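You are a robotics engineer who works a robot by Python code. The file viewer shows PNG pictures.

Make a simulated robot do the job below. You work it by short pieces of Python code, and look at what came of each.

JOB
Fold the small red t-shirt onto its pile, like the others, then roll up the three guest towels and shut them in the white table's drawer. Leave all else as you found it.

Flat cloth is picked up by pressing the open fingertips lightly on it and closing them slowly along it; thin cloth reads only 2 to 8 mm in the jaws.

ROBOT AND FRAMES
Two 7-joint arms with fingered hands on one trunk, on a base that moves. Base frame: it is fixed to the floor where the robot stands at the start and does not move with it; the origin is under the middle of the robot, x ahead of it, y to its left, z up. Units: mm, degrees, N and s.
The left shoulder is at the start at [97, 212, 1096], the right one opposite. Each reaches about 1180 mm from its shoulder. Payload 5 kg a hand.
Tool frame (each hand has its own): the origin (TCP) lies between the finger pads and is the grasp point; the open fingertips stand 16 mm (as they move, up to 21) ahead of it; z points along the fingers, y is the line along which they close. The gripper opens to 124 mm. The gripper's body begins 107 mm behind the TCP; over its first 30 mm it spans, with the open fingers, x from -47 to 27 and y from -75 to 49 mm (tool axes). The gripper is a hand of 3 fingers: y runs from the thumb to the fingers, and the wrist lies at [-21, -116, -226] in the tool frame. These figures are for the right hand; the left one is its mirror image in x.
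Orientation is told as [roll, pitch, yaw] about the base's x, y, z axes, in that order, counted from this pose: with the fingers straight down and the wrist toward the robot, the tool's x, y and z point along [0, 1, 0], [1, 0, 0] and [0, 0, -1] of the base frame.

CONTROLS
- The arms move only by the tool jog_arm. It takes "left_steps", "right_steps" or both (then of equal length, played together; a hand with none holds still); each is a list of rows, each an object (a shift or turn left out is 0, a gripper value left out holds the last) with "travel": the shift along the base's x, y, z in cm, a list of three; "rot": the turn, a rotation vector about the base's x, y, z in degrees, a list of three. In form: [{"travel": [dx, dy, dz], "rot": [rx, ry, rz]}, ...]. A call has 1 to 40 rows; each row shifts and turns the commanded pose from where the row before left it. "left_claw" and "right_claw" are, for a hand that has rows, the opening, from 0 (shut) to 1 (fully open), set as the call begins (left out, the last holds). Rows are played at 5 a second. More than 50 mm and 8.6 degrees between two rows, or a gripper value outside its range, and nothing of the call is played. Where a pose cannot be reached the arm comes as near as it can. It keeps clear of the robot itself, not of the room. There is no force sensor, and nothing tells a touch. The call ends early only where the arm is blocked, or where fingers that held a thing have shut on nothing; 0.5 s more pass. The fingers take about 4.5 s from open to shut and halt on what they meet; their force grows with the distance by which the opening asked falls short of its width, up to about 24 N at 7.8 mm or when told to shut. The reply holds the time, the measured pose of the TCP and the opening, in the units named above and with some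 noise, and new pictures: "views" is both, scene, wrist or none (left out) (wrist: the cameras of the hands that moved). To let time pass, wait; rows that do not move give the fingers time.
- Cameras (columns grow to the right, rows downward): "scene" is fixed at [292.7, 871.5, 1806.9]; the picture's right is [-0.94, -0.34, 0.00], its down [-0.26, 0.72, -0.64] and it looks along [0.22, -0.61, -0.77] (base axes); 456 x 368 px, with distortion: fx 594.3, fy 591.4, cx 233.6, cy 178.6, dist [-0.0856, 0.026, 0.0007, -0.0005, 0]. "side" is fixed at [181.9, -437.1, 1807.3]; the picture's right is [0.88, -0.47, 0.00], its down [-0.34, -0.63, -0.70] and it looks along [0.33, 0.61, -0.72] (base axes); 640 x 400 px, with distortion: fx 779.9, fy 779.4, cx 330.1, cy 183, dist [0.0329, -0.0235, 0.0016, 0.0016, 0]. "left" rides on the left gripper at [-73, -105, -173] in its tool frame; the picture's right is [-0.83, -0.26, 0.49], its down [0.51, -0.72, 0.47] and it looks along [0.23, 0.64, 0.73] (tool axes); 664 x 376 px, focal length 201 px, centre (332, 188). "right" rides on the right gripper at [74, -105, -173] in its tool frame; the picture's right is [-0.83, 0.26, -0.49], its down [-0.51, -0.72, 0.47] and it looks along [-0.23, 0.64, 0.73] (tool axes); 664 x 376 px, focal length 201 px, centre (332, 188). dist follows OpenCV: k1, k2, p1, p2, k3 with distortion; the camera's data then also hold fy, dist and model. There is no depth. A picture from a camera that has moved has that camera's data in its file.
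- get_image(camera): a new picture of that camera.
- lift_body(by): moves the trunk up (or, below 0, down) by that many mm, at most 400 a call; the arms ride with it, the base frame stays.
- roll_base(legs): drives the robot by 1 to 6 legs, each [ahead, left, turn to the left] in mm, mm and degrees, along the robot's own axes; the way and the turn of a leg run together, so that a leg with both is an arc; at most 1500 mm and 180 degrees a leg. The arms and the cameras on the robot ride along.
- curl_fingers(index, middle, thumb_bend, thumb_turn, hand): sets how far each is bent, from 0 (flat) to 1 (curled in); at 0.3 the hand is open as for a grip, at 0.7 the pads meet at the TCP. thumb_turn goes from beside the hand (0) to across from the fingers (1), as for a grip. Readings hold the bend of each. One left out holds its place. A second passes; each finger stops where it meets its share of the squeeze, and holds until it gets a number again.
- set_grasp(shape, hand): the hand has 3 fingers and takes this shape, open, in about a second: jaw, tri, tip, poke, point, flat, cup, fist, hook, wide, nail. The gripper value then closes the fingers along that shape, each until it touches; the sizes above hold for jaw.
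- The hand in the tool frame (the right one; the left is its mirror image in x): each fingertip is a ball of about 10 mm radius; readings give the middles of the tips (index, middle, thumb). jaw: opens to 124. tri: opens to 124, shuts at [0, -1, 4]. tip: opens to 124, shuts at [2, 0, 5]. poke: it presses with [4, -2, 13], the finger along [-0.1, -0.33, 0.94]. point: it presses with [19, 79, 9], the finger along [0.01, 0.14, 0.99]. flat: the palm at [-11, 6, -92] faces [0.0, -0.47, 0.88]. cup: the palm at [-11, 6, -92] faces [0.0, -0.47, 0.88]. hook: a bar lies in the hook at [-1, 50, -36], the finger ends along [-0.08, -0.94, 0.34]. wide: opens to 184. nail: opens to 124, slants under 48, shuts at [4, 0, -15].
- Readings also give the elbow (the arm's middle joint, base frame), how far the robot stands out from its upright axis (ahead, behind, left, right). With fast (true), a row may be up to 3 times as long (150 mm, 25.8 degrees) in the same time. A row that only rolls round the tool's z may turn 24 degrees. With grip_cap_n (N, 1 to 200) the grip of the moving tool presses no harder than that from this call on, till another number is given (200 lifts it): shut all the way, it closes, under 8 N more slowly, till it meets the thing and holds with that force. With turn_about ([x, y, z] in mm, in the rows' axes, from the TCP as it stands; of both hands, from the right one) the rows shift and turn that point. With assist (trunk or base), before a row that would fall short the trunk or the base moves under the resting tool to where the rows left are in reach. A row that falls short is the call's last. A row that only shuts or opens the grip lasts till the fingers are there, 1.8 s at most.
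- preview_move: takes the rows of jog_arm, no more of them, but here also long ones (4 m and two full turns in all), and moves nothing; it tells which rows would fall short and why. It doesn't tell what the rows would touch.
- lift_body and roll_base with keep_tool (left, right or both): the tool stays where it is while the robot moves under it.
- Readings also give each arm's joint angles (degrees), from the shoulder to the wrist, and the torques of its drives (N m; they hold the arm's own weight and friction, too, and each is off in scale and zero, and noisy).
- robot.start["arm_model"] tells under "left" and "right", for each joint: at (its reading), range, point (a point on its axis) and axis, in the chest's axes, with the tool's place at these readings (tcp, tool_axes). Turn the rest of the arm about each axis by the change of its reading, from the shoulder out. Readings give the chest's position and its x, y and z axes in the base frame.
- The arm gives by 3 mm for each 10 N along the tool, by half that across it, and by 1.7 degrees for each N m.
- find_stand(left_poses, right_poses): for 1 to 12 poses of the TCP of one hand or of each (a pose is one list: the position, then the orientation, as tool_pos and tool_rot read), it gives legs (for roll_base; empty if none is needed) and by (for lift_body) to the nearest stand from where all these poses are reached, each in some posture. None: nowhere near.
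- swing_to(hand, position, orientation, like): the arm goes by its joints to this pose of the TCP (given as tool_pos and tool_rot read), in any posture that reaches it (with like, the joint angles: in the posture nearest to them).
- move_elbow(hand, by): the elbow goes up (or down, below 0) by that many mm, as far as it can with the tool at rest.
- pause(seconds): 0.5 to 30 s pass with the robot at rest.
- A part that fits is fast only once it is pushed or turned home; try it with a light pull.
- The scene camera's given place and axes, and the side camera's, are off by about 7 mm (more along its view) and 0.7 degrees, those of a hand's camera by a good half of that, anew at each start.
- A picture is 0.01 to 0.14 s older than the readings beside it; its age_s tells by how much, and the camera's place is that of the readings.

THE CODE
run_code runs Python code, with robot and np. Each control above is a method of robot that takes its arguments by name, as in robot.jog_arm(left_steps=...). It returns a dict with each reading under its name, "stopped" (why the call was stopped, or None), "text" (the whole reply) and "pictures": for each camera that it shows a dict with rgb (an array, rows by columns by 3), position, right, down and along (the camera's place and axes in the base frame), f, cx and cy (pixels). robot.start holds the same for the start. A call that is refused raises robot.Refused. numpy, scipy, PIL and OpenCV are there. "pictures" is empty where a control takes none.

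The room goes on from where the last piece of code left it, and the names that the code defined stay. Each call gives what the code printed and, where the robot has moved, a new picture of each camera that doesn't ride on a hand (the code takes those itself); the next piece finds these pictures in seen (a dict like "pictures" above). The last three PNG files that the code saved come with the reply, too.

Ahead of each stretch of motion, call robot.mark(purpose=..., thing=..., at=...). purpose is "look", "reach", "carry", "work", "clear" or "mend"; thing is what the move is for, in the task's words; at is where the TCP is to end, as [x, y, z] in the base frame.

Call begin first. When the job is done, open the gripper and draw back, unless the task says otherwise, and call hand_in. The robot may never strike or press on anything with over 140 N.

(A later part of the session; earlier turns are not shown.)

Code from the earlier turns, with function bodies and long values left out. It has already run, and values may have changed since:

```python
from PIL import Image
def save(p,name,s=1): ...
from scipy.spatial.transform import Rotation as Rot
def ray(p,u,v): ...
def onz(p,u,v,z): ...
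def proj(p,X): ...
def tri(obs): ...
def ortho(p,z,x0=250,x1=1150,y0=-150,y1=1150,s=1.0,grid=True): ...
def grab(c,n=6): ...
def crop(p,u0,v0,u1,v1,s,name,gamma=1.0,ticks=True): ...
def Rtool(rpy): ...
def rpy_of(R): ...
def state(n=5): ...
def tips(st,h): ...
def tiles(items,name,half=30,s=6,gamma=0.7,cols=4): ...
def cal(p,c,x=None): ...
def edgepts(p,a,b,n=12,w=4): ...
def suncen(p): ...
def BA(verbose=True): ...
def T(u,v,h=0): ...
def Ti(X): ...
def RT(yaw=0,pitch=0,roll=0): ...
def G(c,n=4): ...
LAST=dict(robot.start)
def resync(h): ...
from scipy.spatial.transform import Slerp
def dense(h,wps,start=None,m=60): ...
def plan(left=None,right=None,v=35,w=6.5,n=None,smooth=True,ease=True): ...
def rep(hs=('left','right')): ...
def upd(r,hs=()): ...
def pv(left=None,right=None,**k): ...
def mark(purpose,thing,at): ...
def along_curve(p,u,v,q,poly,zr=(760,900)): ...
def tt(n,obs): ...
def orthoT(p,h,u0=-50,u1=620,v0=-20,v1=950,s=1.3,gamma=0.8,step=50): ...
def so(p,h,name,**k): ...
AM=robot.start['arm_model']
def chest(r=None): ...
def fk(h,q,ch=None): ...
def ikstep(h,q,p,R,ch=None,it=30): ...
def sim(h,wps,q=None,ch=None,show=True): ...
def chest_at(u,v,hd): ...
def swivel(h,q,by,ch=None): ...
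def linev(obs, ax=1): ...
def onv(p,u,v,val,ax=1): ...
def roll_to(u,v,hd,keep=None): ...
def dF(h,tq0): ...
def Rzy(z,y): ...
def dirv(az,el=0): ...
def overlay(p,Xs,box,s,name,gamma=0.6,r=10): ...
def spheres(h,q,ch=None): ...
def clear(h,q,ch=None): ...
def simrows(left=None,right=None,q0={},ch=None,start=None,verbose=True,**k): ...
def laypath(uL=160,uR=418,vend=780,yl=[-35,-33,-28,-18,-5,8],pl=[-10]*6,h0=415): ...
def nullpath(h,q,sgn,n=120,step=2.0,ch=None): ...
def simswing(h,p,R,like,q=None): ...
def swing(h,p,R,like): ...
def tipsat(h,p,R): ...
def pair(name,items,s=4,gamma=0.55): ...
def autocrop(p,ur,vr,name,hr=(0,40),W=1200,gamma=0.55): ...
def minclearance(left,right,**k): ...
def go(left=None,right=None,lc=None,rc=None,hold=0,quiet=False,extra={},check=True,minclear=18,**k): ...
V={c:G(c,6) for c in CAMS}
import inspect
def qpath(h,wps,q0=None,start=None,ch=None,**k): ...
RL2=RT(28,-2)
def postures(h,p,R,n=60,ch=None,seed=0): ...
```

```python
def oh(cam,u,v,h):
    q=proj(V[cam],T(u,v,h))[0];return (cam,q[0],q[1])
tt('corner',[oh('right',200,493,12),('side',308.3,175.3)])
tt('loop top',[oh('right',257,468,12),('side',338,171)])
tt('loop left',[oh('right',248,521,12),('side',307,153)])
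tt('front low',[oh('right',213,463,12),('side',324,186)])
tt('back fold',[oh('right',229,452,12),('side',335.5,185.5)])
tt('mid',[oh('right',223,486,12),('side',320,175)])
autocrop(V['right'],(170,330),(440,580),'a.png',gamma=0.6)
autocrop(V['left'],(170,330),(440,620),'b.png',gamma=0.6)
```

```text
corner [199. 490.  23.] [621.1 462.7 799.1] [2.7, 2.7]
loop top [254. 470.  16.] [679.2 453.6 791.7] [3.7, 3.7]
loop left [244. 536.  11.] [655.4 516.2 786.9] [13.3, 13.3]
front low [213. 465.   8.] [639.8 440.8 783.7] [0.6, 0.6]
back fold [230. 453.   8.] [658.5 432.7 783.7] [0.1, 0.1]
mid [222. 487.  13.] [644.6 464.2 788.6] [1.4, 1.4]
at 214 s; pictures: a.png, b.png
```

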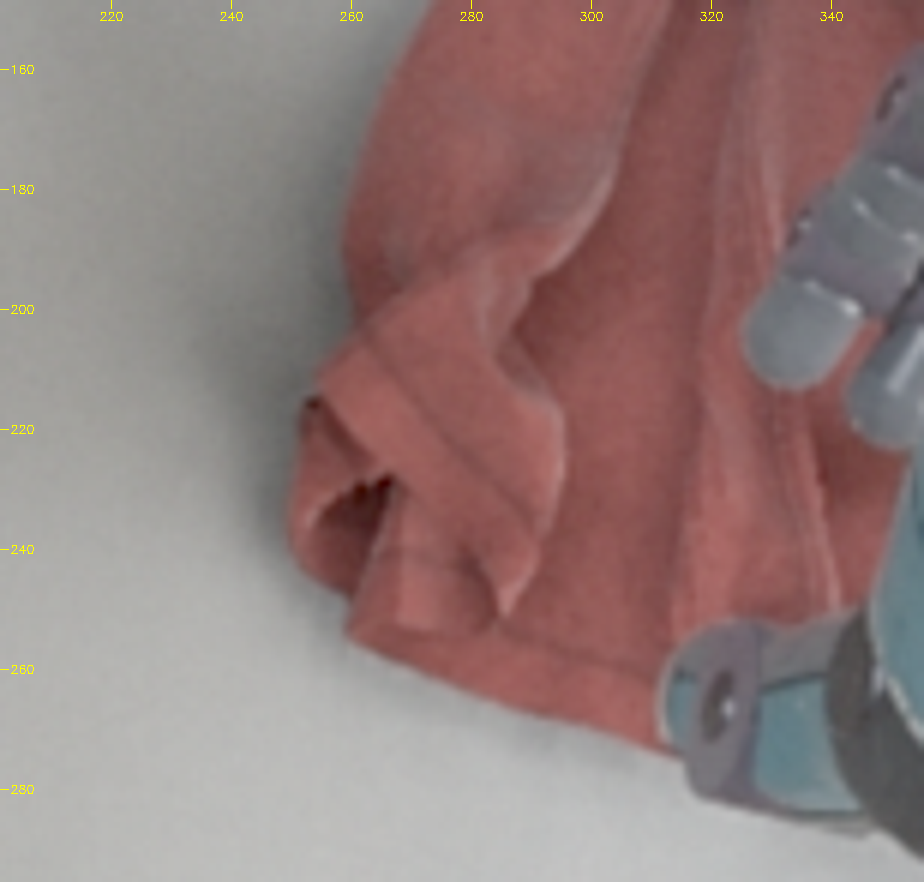

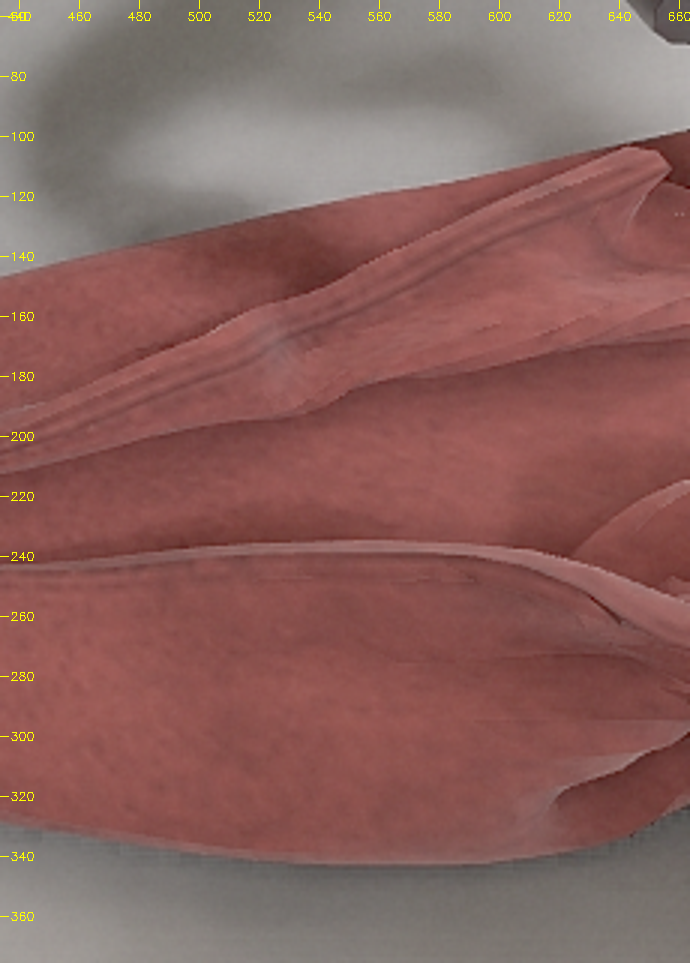

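```python
def best(h,p,R,n=24,ch=None,top=3,filt=None):
    Ps=postures(h,p,R,n=n,ch=ch);lim=np.array(AM[h]['range'])
    out=[]
    for q in Ps:
        if filt and not filt(q): continue
        out.append((min(clear(h,q,ch)[0],90)+min(np.min(np.minimum(q-lim[:,0],lim[:,1]-q)),30)*2,q))
    out.sort(key=lambda a:-a[0])
    for s,q in out[:top]: print(h,Ti(p).round(0),q.round(0),'elb',Ti(fk(h,q,ch)[2][3]).round(0),clear(h,q,ch))
    return [q for s,q in out]
print('carry: left at neck centre')
RLc=RT(88,-2)
q,st=simrows([(T(240,730,90),RT(35,-2)),(T(243,800,90),RT(75,-2)),(T(245,835,24),RLc)],None)
q,st=simrows([(T(250,820,60),RLc),(T(390,690,70),RLc),(T(390,545,24),RLc)],None,q0=q,start=st)
print('flip A')
for yl,yr in [(-88,88),(-70,70)]:
    QL=best('left',T(325,550,24),RT(yl,-2),filt=lambda q:q[0]>0 and q[4]>0)
    q0={'left':QL[0],'right':ikstep('right',LAST['right_joint angles'],T(445,550,24),RT(yr,-2),it=200)[0]}
    st={'left':(T(325,550,24),RT(yl,-2)),'right':(T(445,550,24),RT(yr,-2))}
    simrows([(T(330,510,140),RT(yl,-2)),(T(332,360,240),RT(yl,5)),(T(332,220,180),RT(yl,15)),(T(332,150,85),RT(yl,20))],[(T(450,510,140),RT(yr,-2)),(T(452,360,240),RT(yr,-5)),(T(452,220,180),RT(yr,-15)),(T(452,150,85),RT(yr,-20))],q0=q0,start=st)
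```

```text
carry: left at neck centre
left 12 rows err 0.0 clear (42, 'elbow', 'post', 11) q [-29. 121.  26. 103.  63. -74. 134.] elb [-102.  847.  519.] wr [219. 712. 245.]
  arm-arm (87, 'cam', 'hand', 3)
left 13 rows err 3.7 clear (35, 'elbow', 'post', 3) q [-50. 147.  55.  89.  74. -90. 144.] elb [ 82. 690. 461.] wr [364. 425. 245.]
  arm-arm (-38, 'fore', 'hand', 12)
flip A
left [325. 550.  24.] [ 89.  55. -64.  85. 109. -73. -71.] elb [-76. 819. 272.] (40, 'elbow', 'board1')
left [325. 550.  24.] [ 68.  40. -24.  85.  86. -94. -68.] elb [-82. 743. 139.] (14, 'elbow', 'towels')
left [325. 550.  24.] [ 67.  39. -22.  85.  85. -96. -68.] elb [-82. 735. 131.] (6, 'elbow', 'towels')
left 18 rows err 0.2 clear (30, 'elbow', 'board1', 3) q [108.  17. -81.  86.  84. -78. -24.] elb [130. 565. 316.] wr [352. 182. 337.]
right 18 rows err 0.2 clear (16, 'wrist', 'sill', 17) q [ 96.  40. -68.  73. 122. -61. -69.] elb [  79. -251.  268.] wr [467. -37. 257.]
  arm-arm (33, 'hand', 'hand', 15)
left [325. 550.  24.] [ 62.  41. -19.  92.  79. -87. -52.] elb [-115.  746.  117.] (-8, 'elbow', 'towels')
left [325. 550.  24.] [ 61.  37. -14.  92.  76. -91. -53.] elb [-112.  724.   97.] (-28, 'elbow', 'towels')
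left [325. 550.  24.] [ 60.  36. -13.  92.  75. -91. -53.] elb [-111.  721.   95.] (-30, 'elbow', 'towels')
left 18 rows err 0.2 clear (-3, 'elbow', 'towels', 0) q [ 87.  10. -52.  89.  56. -98. -13.] elb [ 85. 508. 170.] wr [341. 187. 336.]
right 18 rows err 0.2 clear (43, 'hand', 'sill', 1) q [ 97.  46. -73.  86. 112. -42. -48.] elb [  51. -293.  281.] wr [409. -32. 257.]
  arm-arm (9, 'hand', 'hand', 17)
at 214 s; pictures: none, as the robot has not moved
```

```python
print({k:v for k,v in robot.start.items() if k not in('pictures','arm_model','text')})
print(LAST['stands out'],LAST['text'][-900:])
Image.fromarray(robot.start['pictures']['scene']['rgb']).resize((1140,920),Image.BICUBIC).save('a.png')
Image.fromarray(robot.start['pictures']['side']['rgb']).resize((1280,800),Image.BICUBIC).save('b.png')
Image.fromarray(V['scene']['rgb']).resize((1140,920),Image.BICUBIC).save('c.png')
```

```text
{'stopped': None, 'time': 0.0, 'left_tool_pos': [553.6, 521.4, 970.3], 'left_tool_rot': [0.1, 0.3, 0.2], 'left_width': 123.7, 'left_shape': 'jaw', 'left_bend': [0.3, 0.3, 0.3, 0.97], 'left_fingertips': [[-9.4, 70.8, 4.7], [15.6, 71.1, 5.0], [0.4, -72.7, 2.2]], 'left_joint angles': [32.7, 65.3, 36.1, 125.6, 71.0, -96.0, 19.3], 'left_joint torques': [12.69, 26.78, 17.98, 0.94, -0.03, 1.29, 0.11], 'left_elbow': [116.8, 655.1, 914.1], 'right_tool_pos': [640.7, -98.7, 1002.7], 'right_tool_rot': [-0.1, -0.2, -0.4], 'right_width': 123.7, 'right_shape': 'jaw', 'right_bend': [0.3, 0.3, 0.3, 0.97], 'right_fingertips': [[9.2, 71.4, 4.0], [-16.5, 72.0, 4.4], [0.0, -72.7, 2.3]], 'right_joint angles': [126.6, 47.2, -71.8, 129.8, 65.4, -98.0, 77.2], 'right_joint torques': [46.11, 1.47, 21.17, -2.38, -1.21, 0.29, -0.14], 'right_elbow': [447.0, -540.0, 1112.9], 'trunk travel left (down, up)':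 [-285.0, 278.0], 'robot x, y, heading': [3.2, -1.8, -0.3], 'stands out': [740.0, 300.0, 740.0, 620.0], 'chest position': [80.6, -0.2, 1108.0], 'chest axes': [[0.8125, -0.0001, -0.583], [0.0001, 1.0, 0.0], [0.583, 0.0, 0.8125]]}
[750.0, 280.0, 750.0, 390.0] [1.6, -14.1, 3.9]]
left_joint angles: [-17.5, 110.7, 18.1, 118.5, 38.1, -49.8, 97.1]
left_joint torques: [21.69, 16.24, 20.06, -3.22, -0.62, -0.15, 0.11]
left_elbow: [161.9, 767.0, 1286.0]
right_tool_pos: [701.7, 459.2, 881.2]
right_tool_rot: [0.1, -1.8, 99.8]
right_width: 45.0
right_shape: jaw
right_bend: [0.56, 0.55, 0.56, 1.0]
right_fingertips: [[9.3, 32.5, 5.1], [-14.2, 32.5, 5.2], [0.3, -33.1, 3.7]]
right_joint angles: [113.0, 17.8, -91.0, 92.8, 90.7, -48.9, -12.7]
right_joint torques: [61.3, 0.32, 25.14, 3.85, 0.27, 1.02, -0.2]
right_elbow: [710.0, -99.0, 1130.1]
right joints allow a turn about the tool's z of: [170.0, -160.0]
trunk travel left (down, up): [-386.0, 178.0]
robot x, y, heading: [108.0, 73.6, 15.2]
stands out: [750.0, 280.0, 750.0, 390.0]
chest position: [163.5, 89.6, 1201.8]
chest axes: [[0.8319, 0.2224, -0.5085], [-0.2583, 0.9661, -0.0001], [0.4912, 0.1314, 0.8611]]
at 214 s; pictures: a.png, b.png, c.png
```

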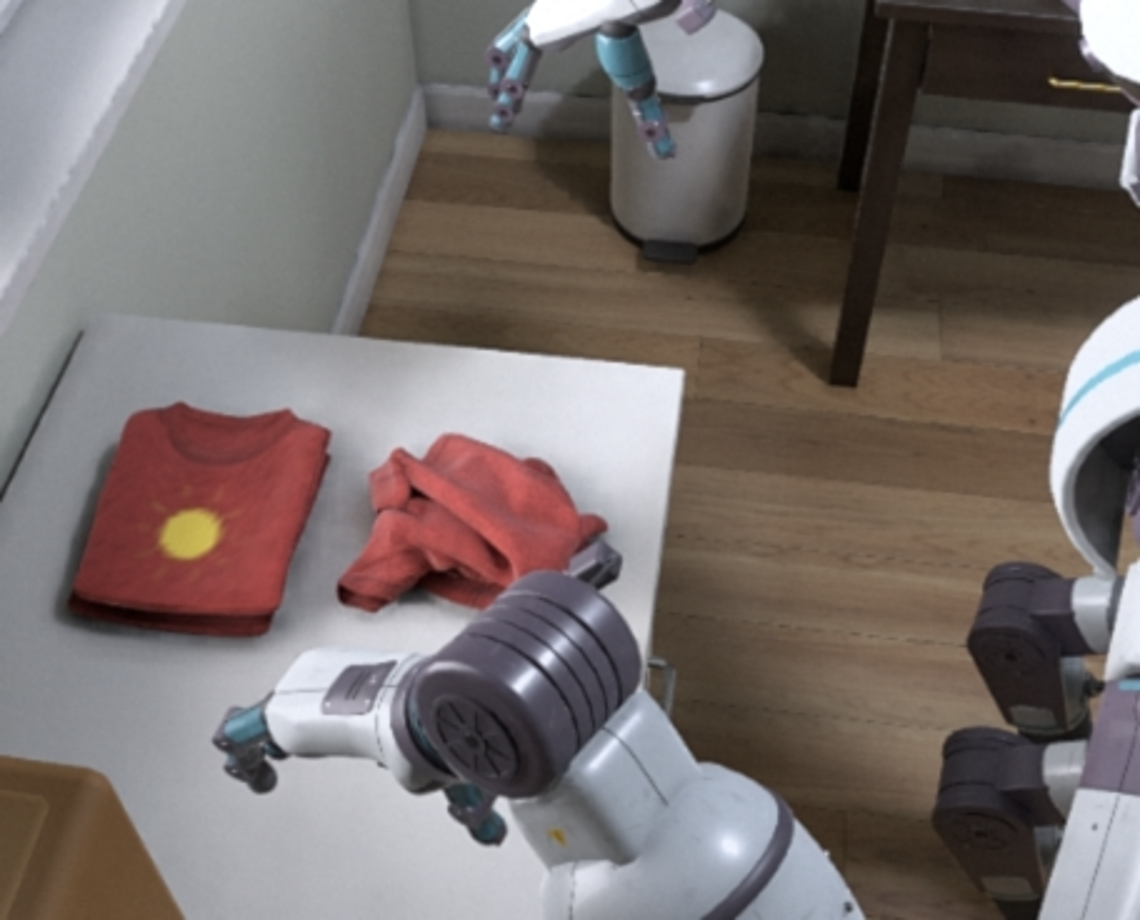

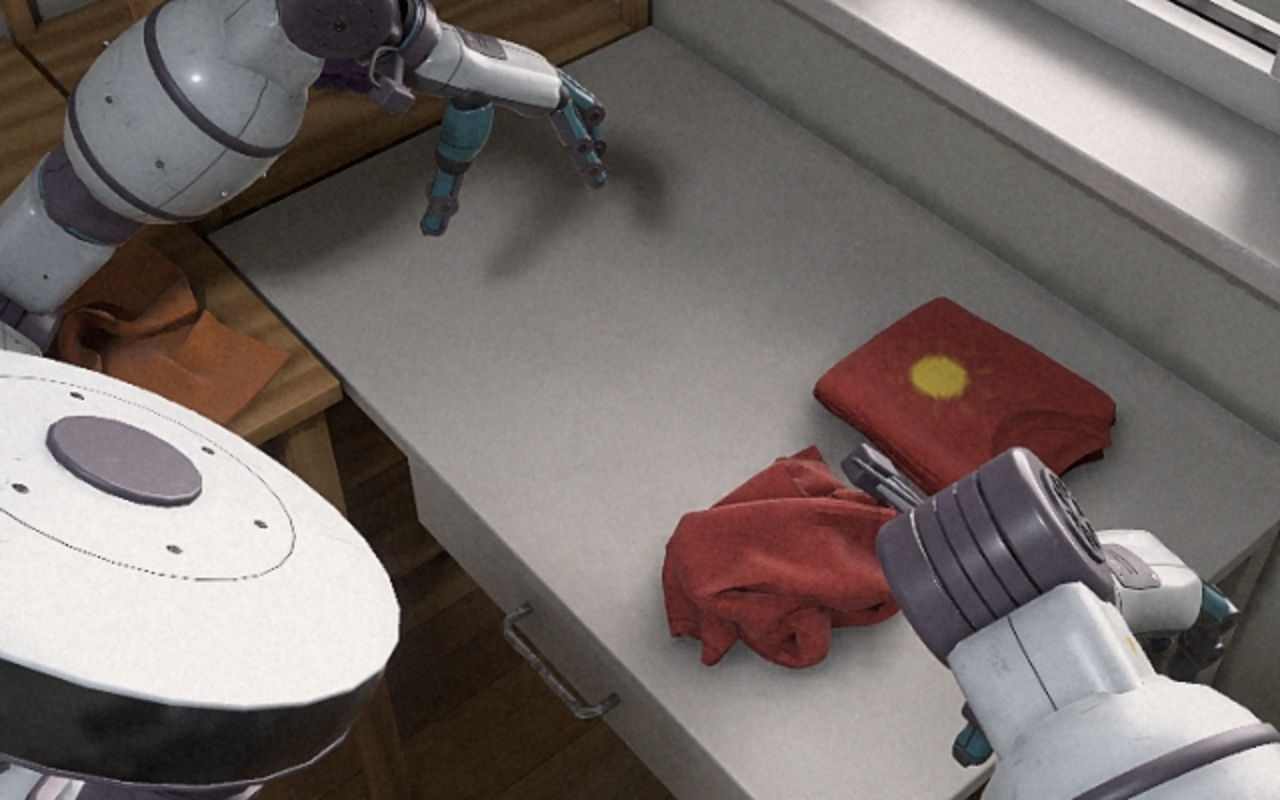

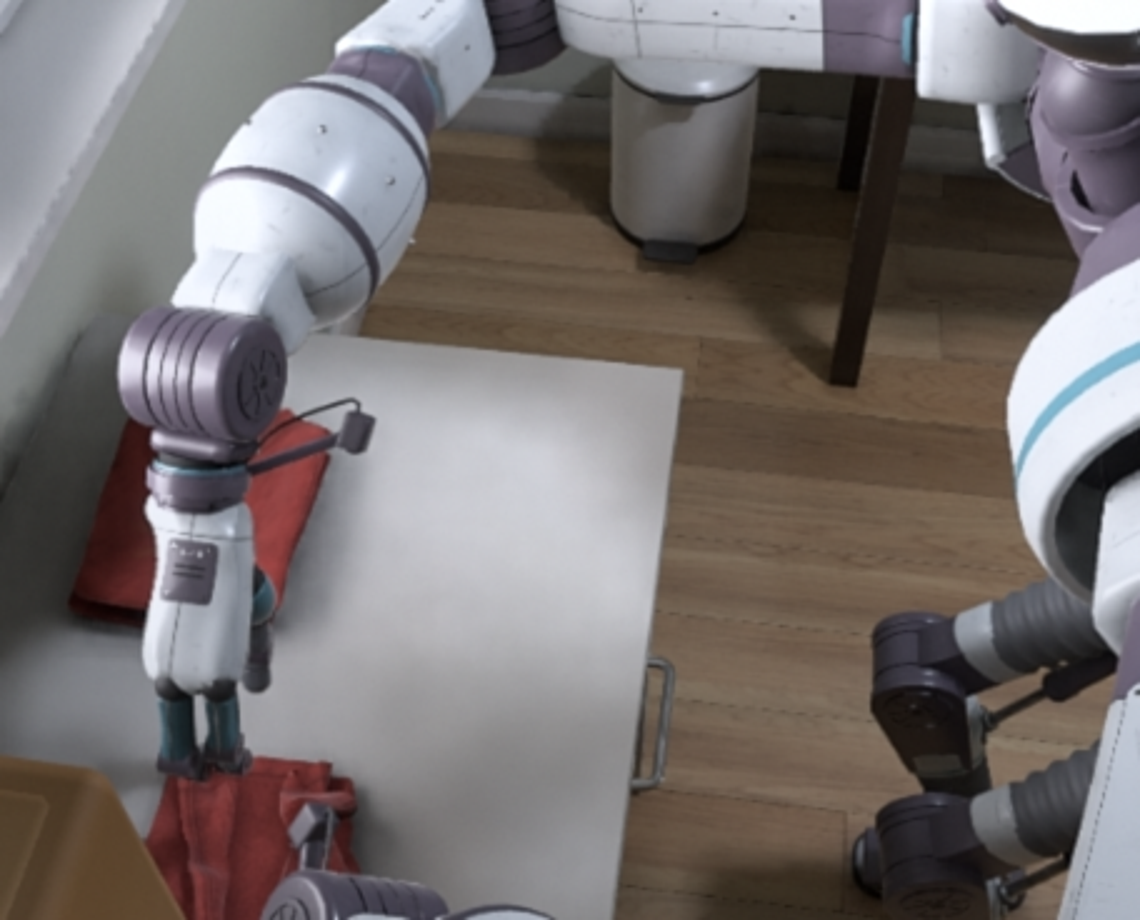

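```python
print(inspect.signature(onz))
for z in [0,100,400,500,600]:
    print(z,Ti(onz(V['scene'],349,258,z)).round(0),Ti(onz(V['scene'],347,332,z)).round(0),Ti(onz(V['scene'],341,345,z)).round(0))
def track(h,wps,q,ch,n=3):
    Q=[];me=0;p0,R0=wps[0];q,e=ikstep(h,q,p0,R0,ch,it=120);me=e;Q.append(q)
    for p,R in wps[1:]:
        sl=Slerp([0,1],Rot.from_matrix([R0,R]))
        for s in np.linspace(0,1,n+1)[1:]:
            q,e=ikstep(h,q,p0+(p-p0)*s,sl(s).as_matrix(),ch);me=max(me,e);Q.append(q)
        p0,R0=p,R
    return Q,me
def aa(qL,qR,ch):
    SL=spheres('left',qL,ch);SR=spheres('right',qR,ch)
    return min((round(np.linalg.norm(a[1]-b[1])-a[2]-b[2]),a[0],b[0]) for a in SL for b in SR)
def evalp(L,R,ch,qL,qR):
    QL,eL=track('left',L,qL,ch);QR,eR=track('right',R,qR,ch)
    lim=np.array(AM['left']['range']);mg=lambda Q:round(min(np.min(np.minimum(q-lim[:,0],lim[:,1]-q)) for q in Q))
    return dict(err=(round(eL),round(eR)),cl=min(clear('left',q,ch) for q in QL),cr=min(clear('right',q,ch) for q in QR),aa=min(aa(a,b,ch) for a,b in zip(QL,QR)),mg=(mg(QL),mg(QR)),q0=QL[0].round(0),q1=QL[-1].round(0))
def paths(yl,yr):
    A=([(T(225,490,26),RT(yl,-2)),(T(340,400,120),RT(yl,-2)),(T(342,195,65),RT(yl,-2))],[(T(325,490,26),RT(yr,-2)),(T(440,400,120),RT(yr,-2)),(T(442,195,65),RT(yr,-2))])
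    B=([(T(330,550,24),RT(yl,-2)),(T(332,360,240),RT(yl,0)),(T(332,150,85),RT(yl,10))],[(T(448,550,24),RT(yr,-2)),(T(450,360,240),RT(yr,0)),(T(450,150,85),RT(yr,-10))])
    return A,B
import time;t0=time.time()
for (u,v,hd) in [(-383,215,3.4),(-330,130,3),(-330,130,18),(-330,60,18),(-300,100,10)]:
    ch=chest_at(u,v,hd)
    for yl,yr in [(-80,80)]:
        for P_ in paths(yl,yr):
            print((u,v,hd),evalp(*P_,ch,[75,55,-45,105,95,-75,-45],[110,15,-93,85,90,-46,-20]))
print(time.time()-t0)
```

```text
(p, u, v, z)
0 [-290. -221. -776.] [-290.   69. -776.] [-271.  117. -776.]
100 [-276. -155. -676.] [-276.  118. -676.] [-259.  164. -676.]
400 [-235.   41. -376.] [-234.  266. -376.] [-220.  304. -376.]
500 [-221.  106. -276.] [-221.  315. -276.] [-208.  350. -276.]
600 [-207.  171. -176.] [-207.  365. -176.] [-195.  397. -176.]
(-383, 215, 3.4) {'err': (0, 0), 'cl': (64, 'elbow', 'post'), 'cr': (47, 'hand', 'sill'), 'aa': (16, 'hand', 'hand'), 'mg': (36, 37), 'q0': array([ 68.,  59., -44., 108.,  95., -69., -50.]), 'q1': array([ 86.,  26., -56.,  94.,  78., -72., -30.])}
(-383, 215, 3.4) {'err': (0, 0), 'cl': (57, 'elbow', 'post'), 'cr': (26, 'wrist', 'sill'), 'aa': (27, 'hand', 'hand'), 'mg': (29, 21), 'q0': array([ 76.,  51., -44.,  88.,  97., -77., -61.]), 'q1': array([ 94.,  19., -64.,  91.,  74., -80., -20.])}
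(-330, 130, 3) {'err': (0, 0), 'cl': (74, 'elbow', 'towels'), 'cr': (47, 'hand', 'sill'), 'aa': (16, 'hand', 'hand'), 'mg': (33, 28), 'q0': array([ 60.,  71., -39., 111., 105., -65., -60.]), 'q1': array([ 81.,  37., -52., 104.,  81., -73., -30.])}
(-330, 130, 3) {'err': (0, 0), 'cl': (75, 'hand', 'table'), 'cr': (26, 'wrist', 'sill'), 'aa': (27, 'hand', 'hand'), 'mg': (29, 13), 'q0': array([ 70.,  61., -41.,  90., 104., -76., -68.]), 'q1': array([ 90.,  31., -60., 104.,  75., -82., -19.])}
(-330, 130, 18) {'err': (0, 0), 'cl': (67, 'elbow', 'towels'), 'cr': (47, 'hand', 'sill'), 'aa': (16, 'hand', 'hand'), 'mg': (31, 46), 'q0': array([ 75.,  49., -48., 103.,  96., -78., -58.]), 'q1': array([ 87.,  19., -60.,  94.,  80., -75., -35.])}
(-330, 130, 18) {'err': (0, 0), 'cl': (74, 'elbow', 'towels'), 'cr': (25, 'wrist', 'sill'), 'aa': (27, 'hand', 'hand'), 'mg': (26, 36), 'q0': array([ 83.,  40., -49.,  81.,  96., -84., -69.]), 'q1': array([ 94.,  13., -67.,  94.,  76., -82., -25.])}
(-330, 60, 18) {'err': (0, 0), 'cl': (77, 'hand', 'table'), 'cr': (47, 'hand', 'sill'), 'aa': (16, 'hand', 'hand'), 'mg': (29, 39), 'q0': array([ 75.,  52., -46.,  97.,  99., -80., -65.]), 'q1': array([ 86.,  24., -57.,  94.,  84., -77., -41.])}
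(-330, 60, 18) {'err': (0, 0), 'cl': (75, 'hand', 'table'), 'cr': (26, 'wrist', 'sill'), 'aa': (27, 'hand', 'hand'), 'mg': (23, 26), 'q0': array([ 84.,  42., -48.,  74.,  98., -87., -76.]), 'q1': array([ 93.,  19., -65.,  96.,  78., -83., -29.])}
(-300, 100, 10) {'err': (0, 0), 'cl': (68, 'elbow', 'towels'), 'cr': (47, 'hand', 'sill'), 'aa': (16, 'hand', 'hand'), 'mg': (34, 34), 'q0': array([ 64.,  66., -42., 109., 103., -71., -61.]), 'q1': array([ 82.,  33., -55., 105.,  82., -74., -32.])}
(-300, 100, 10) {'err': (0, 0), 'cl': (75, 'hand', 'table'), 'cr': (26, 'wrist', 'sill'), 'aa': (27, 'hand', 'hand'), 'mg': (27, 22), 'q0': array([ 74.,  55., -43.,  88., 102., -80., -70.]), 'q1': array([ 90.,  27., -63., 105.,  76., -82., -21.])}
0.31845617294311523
at 214 s; pictures: none, as the robot has not moved
```

```python
q,st=simrows([(T(240,728,60),RL2),(T(235,715,125),RL2)],None)
qs=simswing('left',T(205,540,130),RT(-80,-2),[68,59,-44,108,95,-69,-50],q=q['left'])
qR=ikstep('right',LAST['right_joint angles'],T(325,505,105),RT(80,-2))[0]
for s in np.linspace(0,1,9): print(aa(q['left']+s*(qs-q['left']),qR,None),aa(q['left']+s*(qs-q['left']),LAST['right_joint angles'],None))
print('null path down');
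for qq in nullpath('left',q['left'],-1,n=90)[::8]: print(qq.round(0),Ti(fk('left',qq)[2][3]).round(0),clear('left',qq))
```

```text
left 4 rows err 0.0 clear (46, 'fore', 'post', 0) q [ -3. 109.  15. 123.  49. -55.  88.] elb [-227.  888.  530.] wr [116. 676. 346.]
  arm-arm (99, 'cam', 'hand', 0)
swing to [ 72.  66. -38. 112. 104. -75. -49.] err 0.2
   [235. 715. 125.] elb [-227.  888.  530.] (56, 'fore', 'post')
   [203. 752. 122.] elb [-266.  900.  505.] (45, 'fore', 'post')
   [176. 765. 113.] elb [-294.  907.  471.] (32, 'fore', 'post')
   [157. 759. 102.] elb [-308.  911.  431.] (25, 'fore', 'post')
   [150. 736.  92.] elb [-309.  910.  389.] (21, 'fore', 'post')
   [153. 699.  87.] elb [-295.  906.  348.] (20, 'fore', 'post')
   [166. 653.  91.] elb [-267.  897.  314.] (29, 'fore', 'post')
   [185. 599. 105.] elb [-229.  885.  288.] (36, 'fore', 'board1')
   [205. 540. 130.] elb [-182.  869.  274.] (60, 'fore', 'board1')
(135, 'cam', 'hand') (121, 'cam', 'hand')
(169, 'cam', 'hand') (157, 'cam', 'hand')
(197, 'hand', 'hand') (184, 'cam', 'hand')
(194, 'hand', 'hand') (204, 'cam', 'hand')
(172, 'hand', 'hand') (180, 'hand', 'hand')
(136, 'hand', 'hand') (139, 'hand', 'hand')
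(95, 'hand', 'hand') (88, 'hand', 'hand')
(63, 'hand', 'hand') (37, 'hand', 'hand')
(46, 'hand', 'hand') (11, 'hand', 'hand')
null path down
[ -4. 108.  16. 123.  49. -56.  87.] [-229.  890.  524.] (56, 'fore', 'post')
[-12. 102.  27. 123.  49. -60.  82.] [-241.  900.  483.] (54, 'fore', 'post')
[-21. 100.  39. 123.  48. -63.  79.] [-248.  904.  457.] (54, 'fore', 'post')
[-32.  98.  51. 123.  48. -65.  78.] [-252.  906.  439.] (54, 'fore', 'post')
[-42.  97.  62. 123.  48. -66.  76.] [-254.  907.  426.] (54, 'fore', 'post')
[-53.  97.  74. 123.  47. -67.  75.] [-256.  907.  415.] (54, 'fore', 'post')
[-64.  96.  86. 123.  47. -68.  74.] [-258.  907.  406.] (55, 'fore', 'post')
at 214 s; pictures: none, as the robot has not moved
```

```python
for mid,ym in [((215,620,140),0),((215,600,140),-30),((210,590,140),-50),((230,620,140),20)]:
    print('=====',mid,ym)
    q,st=simrows([(T(240,728,70),RL2),(T(235,700,125),RT(20,-2)),(T(*mid),RT(ym,-2))],[(T(290,476,105),RT(86,-2)),(T(310,490,105),RT(83,-2)),(T(325,500,100),RT(80,-2))])
    q0=q['left'];q1,e=ikstep('left',[68,59,-44,108,95,-69,-50],T(205,535,110),RT(-80,-2),it=200)
    print([(clear('left',q0+s*(q1-q0))[0],aa(q0+s*(q1-q0),q['right'],None)[0],int(Ti(fk('left',q0+s*(q1-q0))[0])[2])) for s in np.linspace(0,1,9)],q1.round(0))
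```

```text
===== (215, 620, 140) 0
left 8 rows err 0.2 clear (46, 'fore', 'post', 0) q [  1. 110.  12. 129.  53. -41.  67.] elb [-229.  884.  548.] wr [ 91. 641. 361.]
right 8 rows err 0.1 clear (151, 'hand', 'table', 7) q [113.  13. -92.  85.  88. -47.  -7.] elb [177. -42. 355.] wr [325. 375. 321.]
  arm-arm (70, 'hand', 'hand', 7)
[(80, 70, 139), (68, 110, 138), (52, 137, 128), (42, 145, 115), (34, 137, 100), (30, 115, 90), (36, 86, 87), (40, 62, 93), (64, 45, 110)] [ 71.  66. -39. 111. 103. -73. -49.]
===== (215, 600, 140) -30
left 12 rows err 0.2 clear (46, 'fore', 'post', 0) q [  4. 123.   1. 122.  94. -12.  11.] elb [-194.  841.  631.] wr [119. 680. 361.]
right 12 rows err 0.2 clear (151, 'hand', 'table', 10) q [113.  13. -92.  85.  88. -47.  -7.] elb [177. -42. 356.] wr [325. 375. 321.]
  arm-arm (52, 'hand', 'hand', 11)
[(71, 52, 139), (49, 94, 145), (31, 125, 140), (22, 139, 128), (17, 135, 114), (15, 117, 101), (22, 90, 95), (34, 65, 97), (64, 45, 110)] [ 71.  66. -39. 111. 103. -73. -49.]
===== (210, 590, 140) -50
left 15 rows err 0.1 clear (40, 'fore', 'post', 14) q [ -6. 109.  20. 117. 117. -31. -33.] elb [-217.  886.  530.] wr [147. 698. 361.]
right 15 rows err 0.2 clear (151, 'hand', 'table', 13) q [113.  13. -92.  85.  88. -47.  -7.] elb [177. -42. 356.] wr [325. 375. 321.]
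  arm-arm (52, 'hand', 'hand', 14)
[(40, 52, 140), (27, 88, 143), (13, 114, 139), (9, 127, 129), (8, 126, 117), (10, 112, 107), (23, 91, 101), (35, 69, 102), (64, 44, 110)] [ 71.  66. -39. 111. 103. -73. -49.]
===== (230, 620, 140) 20
left 7 rows err 0.0 clear (46, 'fore', 'post', 0) q [ -8. 116.  21. 129.  48. -55.  93.] elb [-181.  865.  568.] wr [106. 598. 361.]
right 7 rows err 0.1 clear (151, 'hand', 'table', 6) q [113.  13. -92.  85.  88. -47.  -7.] elb [177. -42. 355.] wr [325. 375. 321.]
  arm-arm (69, 'hand', 'hand', 6)
[(100, 69, 139), (74, 126, 144), (59, 164, 137), (43, 179, 123), (33, 171, 106), (28, 144, 92), (31, 106, 86), (38, 70, 92), (64, 45, 110)] [ 71.  66. -39. 111. 103. -73. -49.]
at 214 s; pictures: none, as the robot has not moved
```

```python
for mid,ym,ye in [((190,570,140),15,-80),((190,570,140),15,-70),((170,560,140),15,-75),((160,540,140),15,-75),((190,570,170),15,-75),((190,570,110),15,-75)]:
    q,st=simrows([(T(240,728,70),RL2),(T(228,690,125),RT(24,-2)),(T(*mid),RT(ym,-2))],[(T(290,476,105),RT(86,-2)),(T(310,490,105),RT(83,-2)),(T(325,500,100),RT(80,-2))],verbose=False)
    q0=q['left'];q1,e=ikstep('left',[62,55,-32,108,90,-75,-45],T(205,520,110),RT(ye,-2),it=200)
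    print(mid,ym,ye,q0.round(0),[(clear('left',q0+s*(q1-q0))[0],aa(q0+s*(q1-q0),q['right'],None)[0],int(Ti(fk('left',q0+s*(q1-q0))[0])[2])) for s in np.linspace(0,1,9)],q1.round(0),clear('left',q1))
```

```text
(190, 570, 140) 15 -80 [ -8. 116.  21. 137.  45. -57.  95.] [(106, 66, 140), (98, 106, 145), (83, 140, 140), (67, 158, 127), (54, 154, 110), (46, 132, 96), (48, 99, 89), (53, 68, 92), (83, 40, 110)] [ 64.  59. -28. 112.  97. -80. -46.] (83, 'fore', 'board1')
(190, 570, 140) 15 -70 [ -8. 116.  21. 137.  45. -57.  95.] [(106, 66, 140), (100, 102, 145), (86, 133, 141), (73, 148, 129), (61, 145, 114), (54, 125, 101), (54, 94, 94), (58, 63, 96), (79, 41, 110)] [ 61.  62. -27. 116.  93. -74. -36.] (79, 'fore', 'board1')
(170, 560, 140) 15 -75 [ -7. 115.  21. 140.  44. -59.  97.] [(111, 78, 140), (108, 108, 144), (94, 136, 139), (79, 150, 127), (65, 146, 112), (55, 127, 99), (55, 96, 92), (57, 67, 95), (81, 41, 110)] [ 62.  61. -28. 114.  95. -77. -42.] (81, 'fore', 'board1')
(160, 540, 140) 15 -75 [ -9. 117.  23. 142.  43. -61. 101.] [(98, 79, 139), (117, 106, 146), (100, 134, 143), (85, 150, 131), (69, 149, 116), (58, 130, 102), (56, 100, 94), (57, 69, 95), (81, 41, 110)] [ 62.  61. -28. 114.  95. -77. -42.] (81, 'fore', 'board1')
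(190, 570, 170) 15 -75 [ -3. 116.  21. 137.  50. -58.  92.] [(120, 72, 170), (102, 110, 171), (87, 137, 163), (71, 148, 147), (58, 143, 129), (50, 122, 112), (51, 92, 101), (55, 64, 100), (81, 41, 110)] [ 62.  61. -28. 114.  95. -77. -42.] (81, 'fore', 'board1')
(190, 570, 110) 15 -75 [-13. 116.  22. 136.  40. -57.  99.] [(92, 61, 110), (96, 102, 119), (82, 140, 119), (68, 161, 110), (57, 159, 97), (49, 137, 85), (50, 102, 81), (55, 67, 88), (81, 41, 110)] [ 62.  61. -28. 114.  95. -77. -42.] (81, 'fore', 'board1')
at 214 s; pictures: none, as the robot has not moved
```

```python
mark('clear','small red t-shirt: let the sleeve go',T(238,728,45))
go([(T(240,728,36),RL2)],None,lc=0.40,n=3,hold=5,quiet=True)
mark('reach','small red t-shirt (hem corners)',T(205,520,110))
go([(T(240,728,75),RL2),(T(228,690,125),RT(24,-2)),(T(185,568,140),RT(15,-2))],[(T(290,476,105),RT(86,-2)),(T(310,490,105),RT(83,-2)),(T(325,500,100),RT(80,-2))],lc=0.45,rc=0.45)
Vm=G('left')
swing('left',T(205,520,110),RT(-75,-2),[62,61,-28,114,95,-77,-42])
for c in ['left','right','side','scene']: V[c]=G(c)
so(Vm,10,'a.png',u0=100,u1=420,v0=420,v1=920,s=2,gamma=0.6)
so(V['left'],10,'b.png',u0=100,u1=420,v0=420,v1=920,s=2,gamma=0.6)
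so(V['right'],10,'c.png',u0=100,u1=420,v0=420,v1=920,s=2,gamma=0.6)
```

```text
t 217.6 rows 9 clear (46, 'fore', 'post', 'left', 0)
left T [185.3 567.6 139.9] base [591.8 535.4 915.9] rot [0.1, -2.1, 27.2] err [ 0.4 -0.4 -0.1] 0.4 w 54.9 
   tips [[-8.8, 37.6, 4.2], [15.2, 37.9, 4.8], [0.3, -38.7, 4.3]] tip h [137.1 136.5 134.2] 
   q [-7.5, 115.9, 21.3, 137.3, 44.7, -58.1, 96.1] tq [20.29, 14.41, 17.99, -4.56, -0.56, 0.01, 0.09] elb [172.9, 751.0, 1344.0]
right T [325.4 500.5  99.5] base [742.7 498.5 875.5] rot [0.1, -1.7, 91.8] err [ 0.3  0.6 -0.5] 0.3 w 53.9 
   tips [[8.5, 36.9, 4.3], [-14.7, 37.2, 5.8], [-0.3, -37.3, 3.5]] tip h [96.3 94.8 94.9] 
   q [113.7, 13.2, -91.8, 84.8, 87.8, -47.5, -6.6] tq [64.36, 0.9, 23.63, 3.16, 0.02, 1.24, -0.21] elb [708.0, -60.8, 1132.0]
left T [205.4 520.4 110.5] base [621.1 493.4 886.5] rot [0.1, -2.1, -63.0] err [0.3 0.5 0.5] 0.2 w 54.9 
   tips [[-8.8, 37.6, 4.2], [15.2, 37.9, 4.8], [0.3, -38.7, 4.3]] tip h [107.7 107.1 104.8] 
   q [61.8, 60.2, -26.9, 114.0, 95.1, -77.1, -41.4] tq [22.82, 16.26, 21.42, 5.23, 1.16, 0.82, 0.16] elb [173.0, 732.0, 992.0]
at 222 s; pictures: scene, side, a.png, b.png, c.png
```

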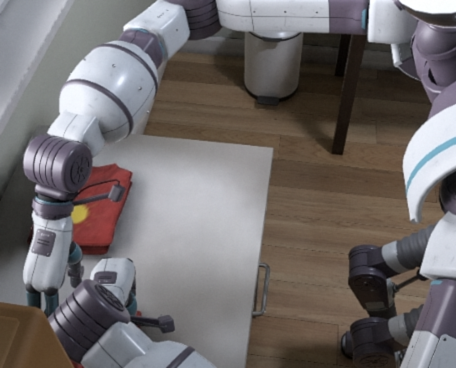

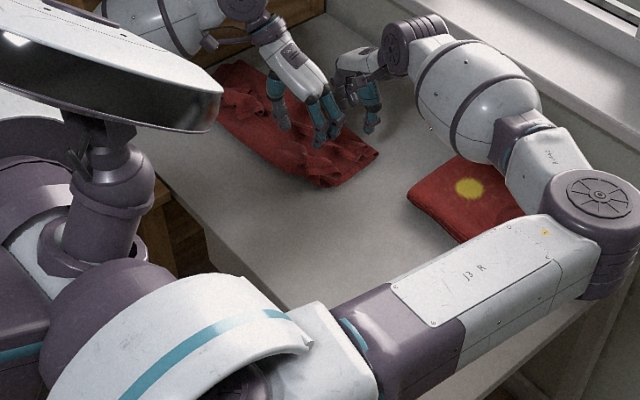

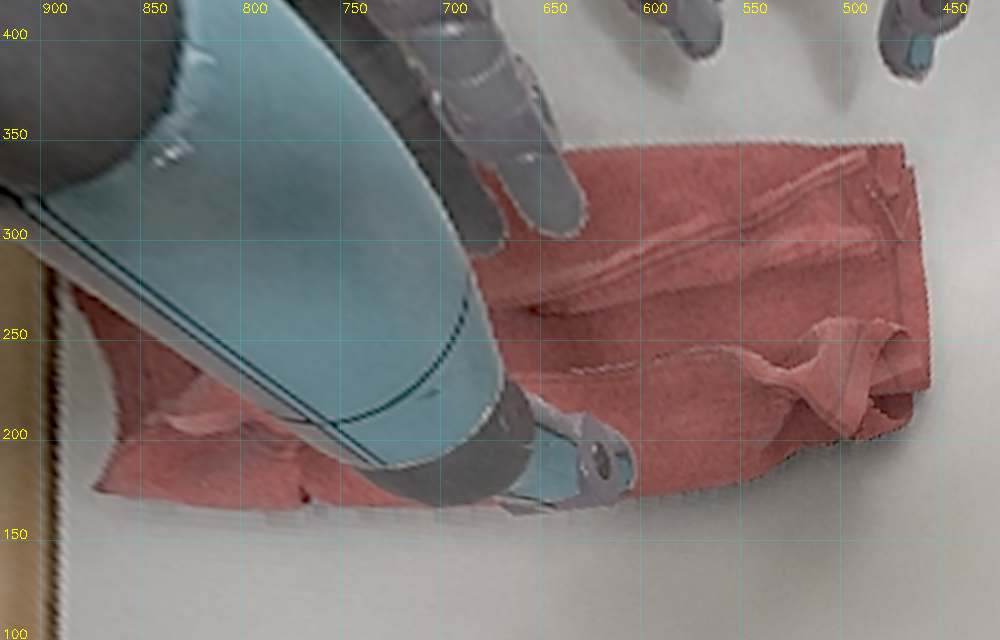

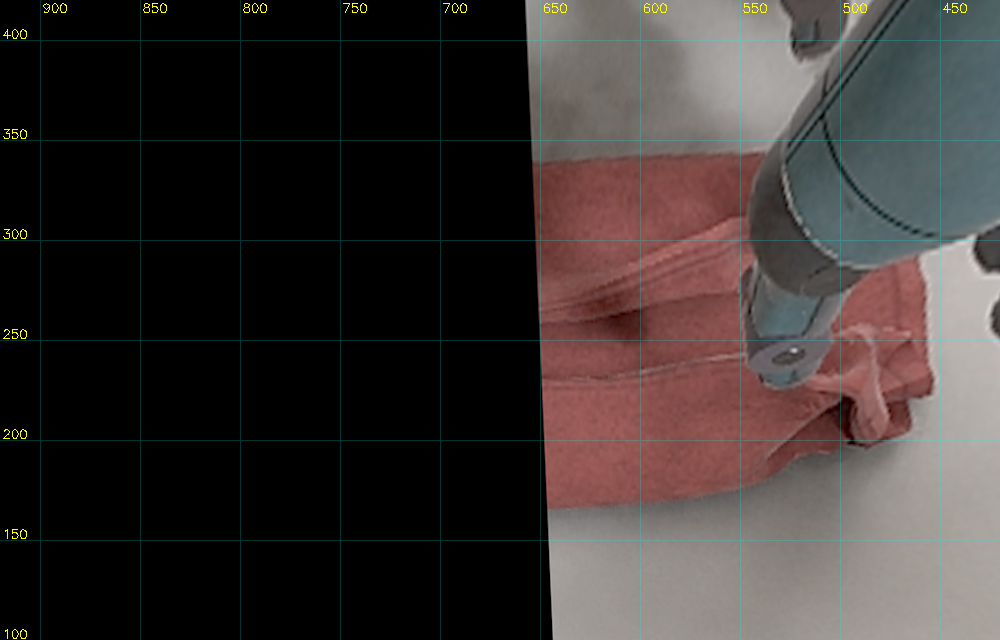

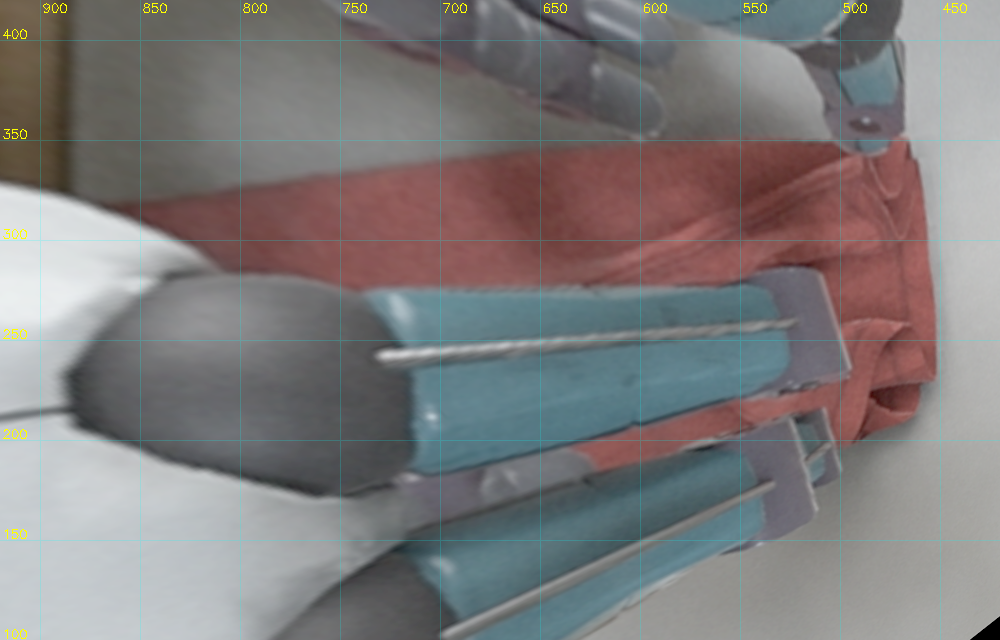

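```python
RL=RT(-75,-1);RR=RT(80,-2)
mark('reach','small red t-shirt (hem corners)',T(217,513,23))
go([(T(215,514,55),RL),(T(217,513,23),RL)],[(T(323,510,55),RR),(T(323,512,24.5),RR)],v=26,hold=2)
for c in ['left','right','side']: V[c]=G(c)
pair('a.png',[(V['left'],(240,100,440,300)),(V['right'],(230,100,430,300))],s=4)
autocrop(V['side'],(150,380),(430,700),'b.png')
```

```text
t 224.1 rows 7 clear (58, 'elbow', 'towels', 'left', 4)
left T [217.  513.6  23.7] base [633.9 489.1 799.7] rot [0.1, -1.1, -63.0] err [-0.1  0.6  0.7] 0.2 w 55.8 
   tips [[-8.8, 37.6, 4.2], [15.2, 37.9, 4.8], [0.3, -38.7, 4.3]] tip h [20.2 19.7 18.7] 
   q [57.8, 56.8, -30.4, 109.8, 89.3, -73.1, -45.9] tq [22.24, 17.2, 20.72, 8.02, 0.98, 0.79, 0.08] elb [173.9, 714.9, 959.0]
right T [323.4 512.   24.8] base [738.4 509.4 800.8] rot [0.1, -1.7, 91.8] err [0.4 0.1 0.3] 0.3 w 54.6 
   tips [[8.5, 36.9, 4.3], [-14.7, 37.2, 5.8], [-0.3, -37.3, 3.5]] tip h [21.6 20.1 20.2] 
   q [109.1, 11.0, -94.5, 81.1, 84.9, -43.3, -8.1] tq [61.42, 0.38, 22.53, 4.49, 0.12, 0.74, -0.23] elb [699.9, -44.9, 1092.9]
at 224 s; pictures: scene, side, a.png, b.png
```

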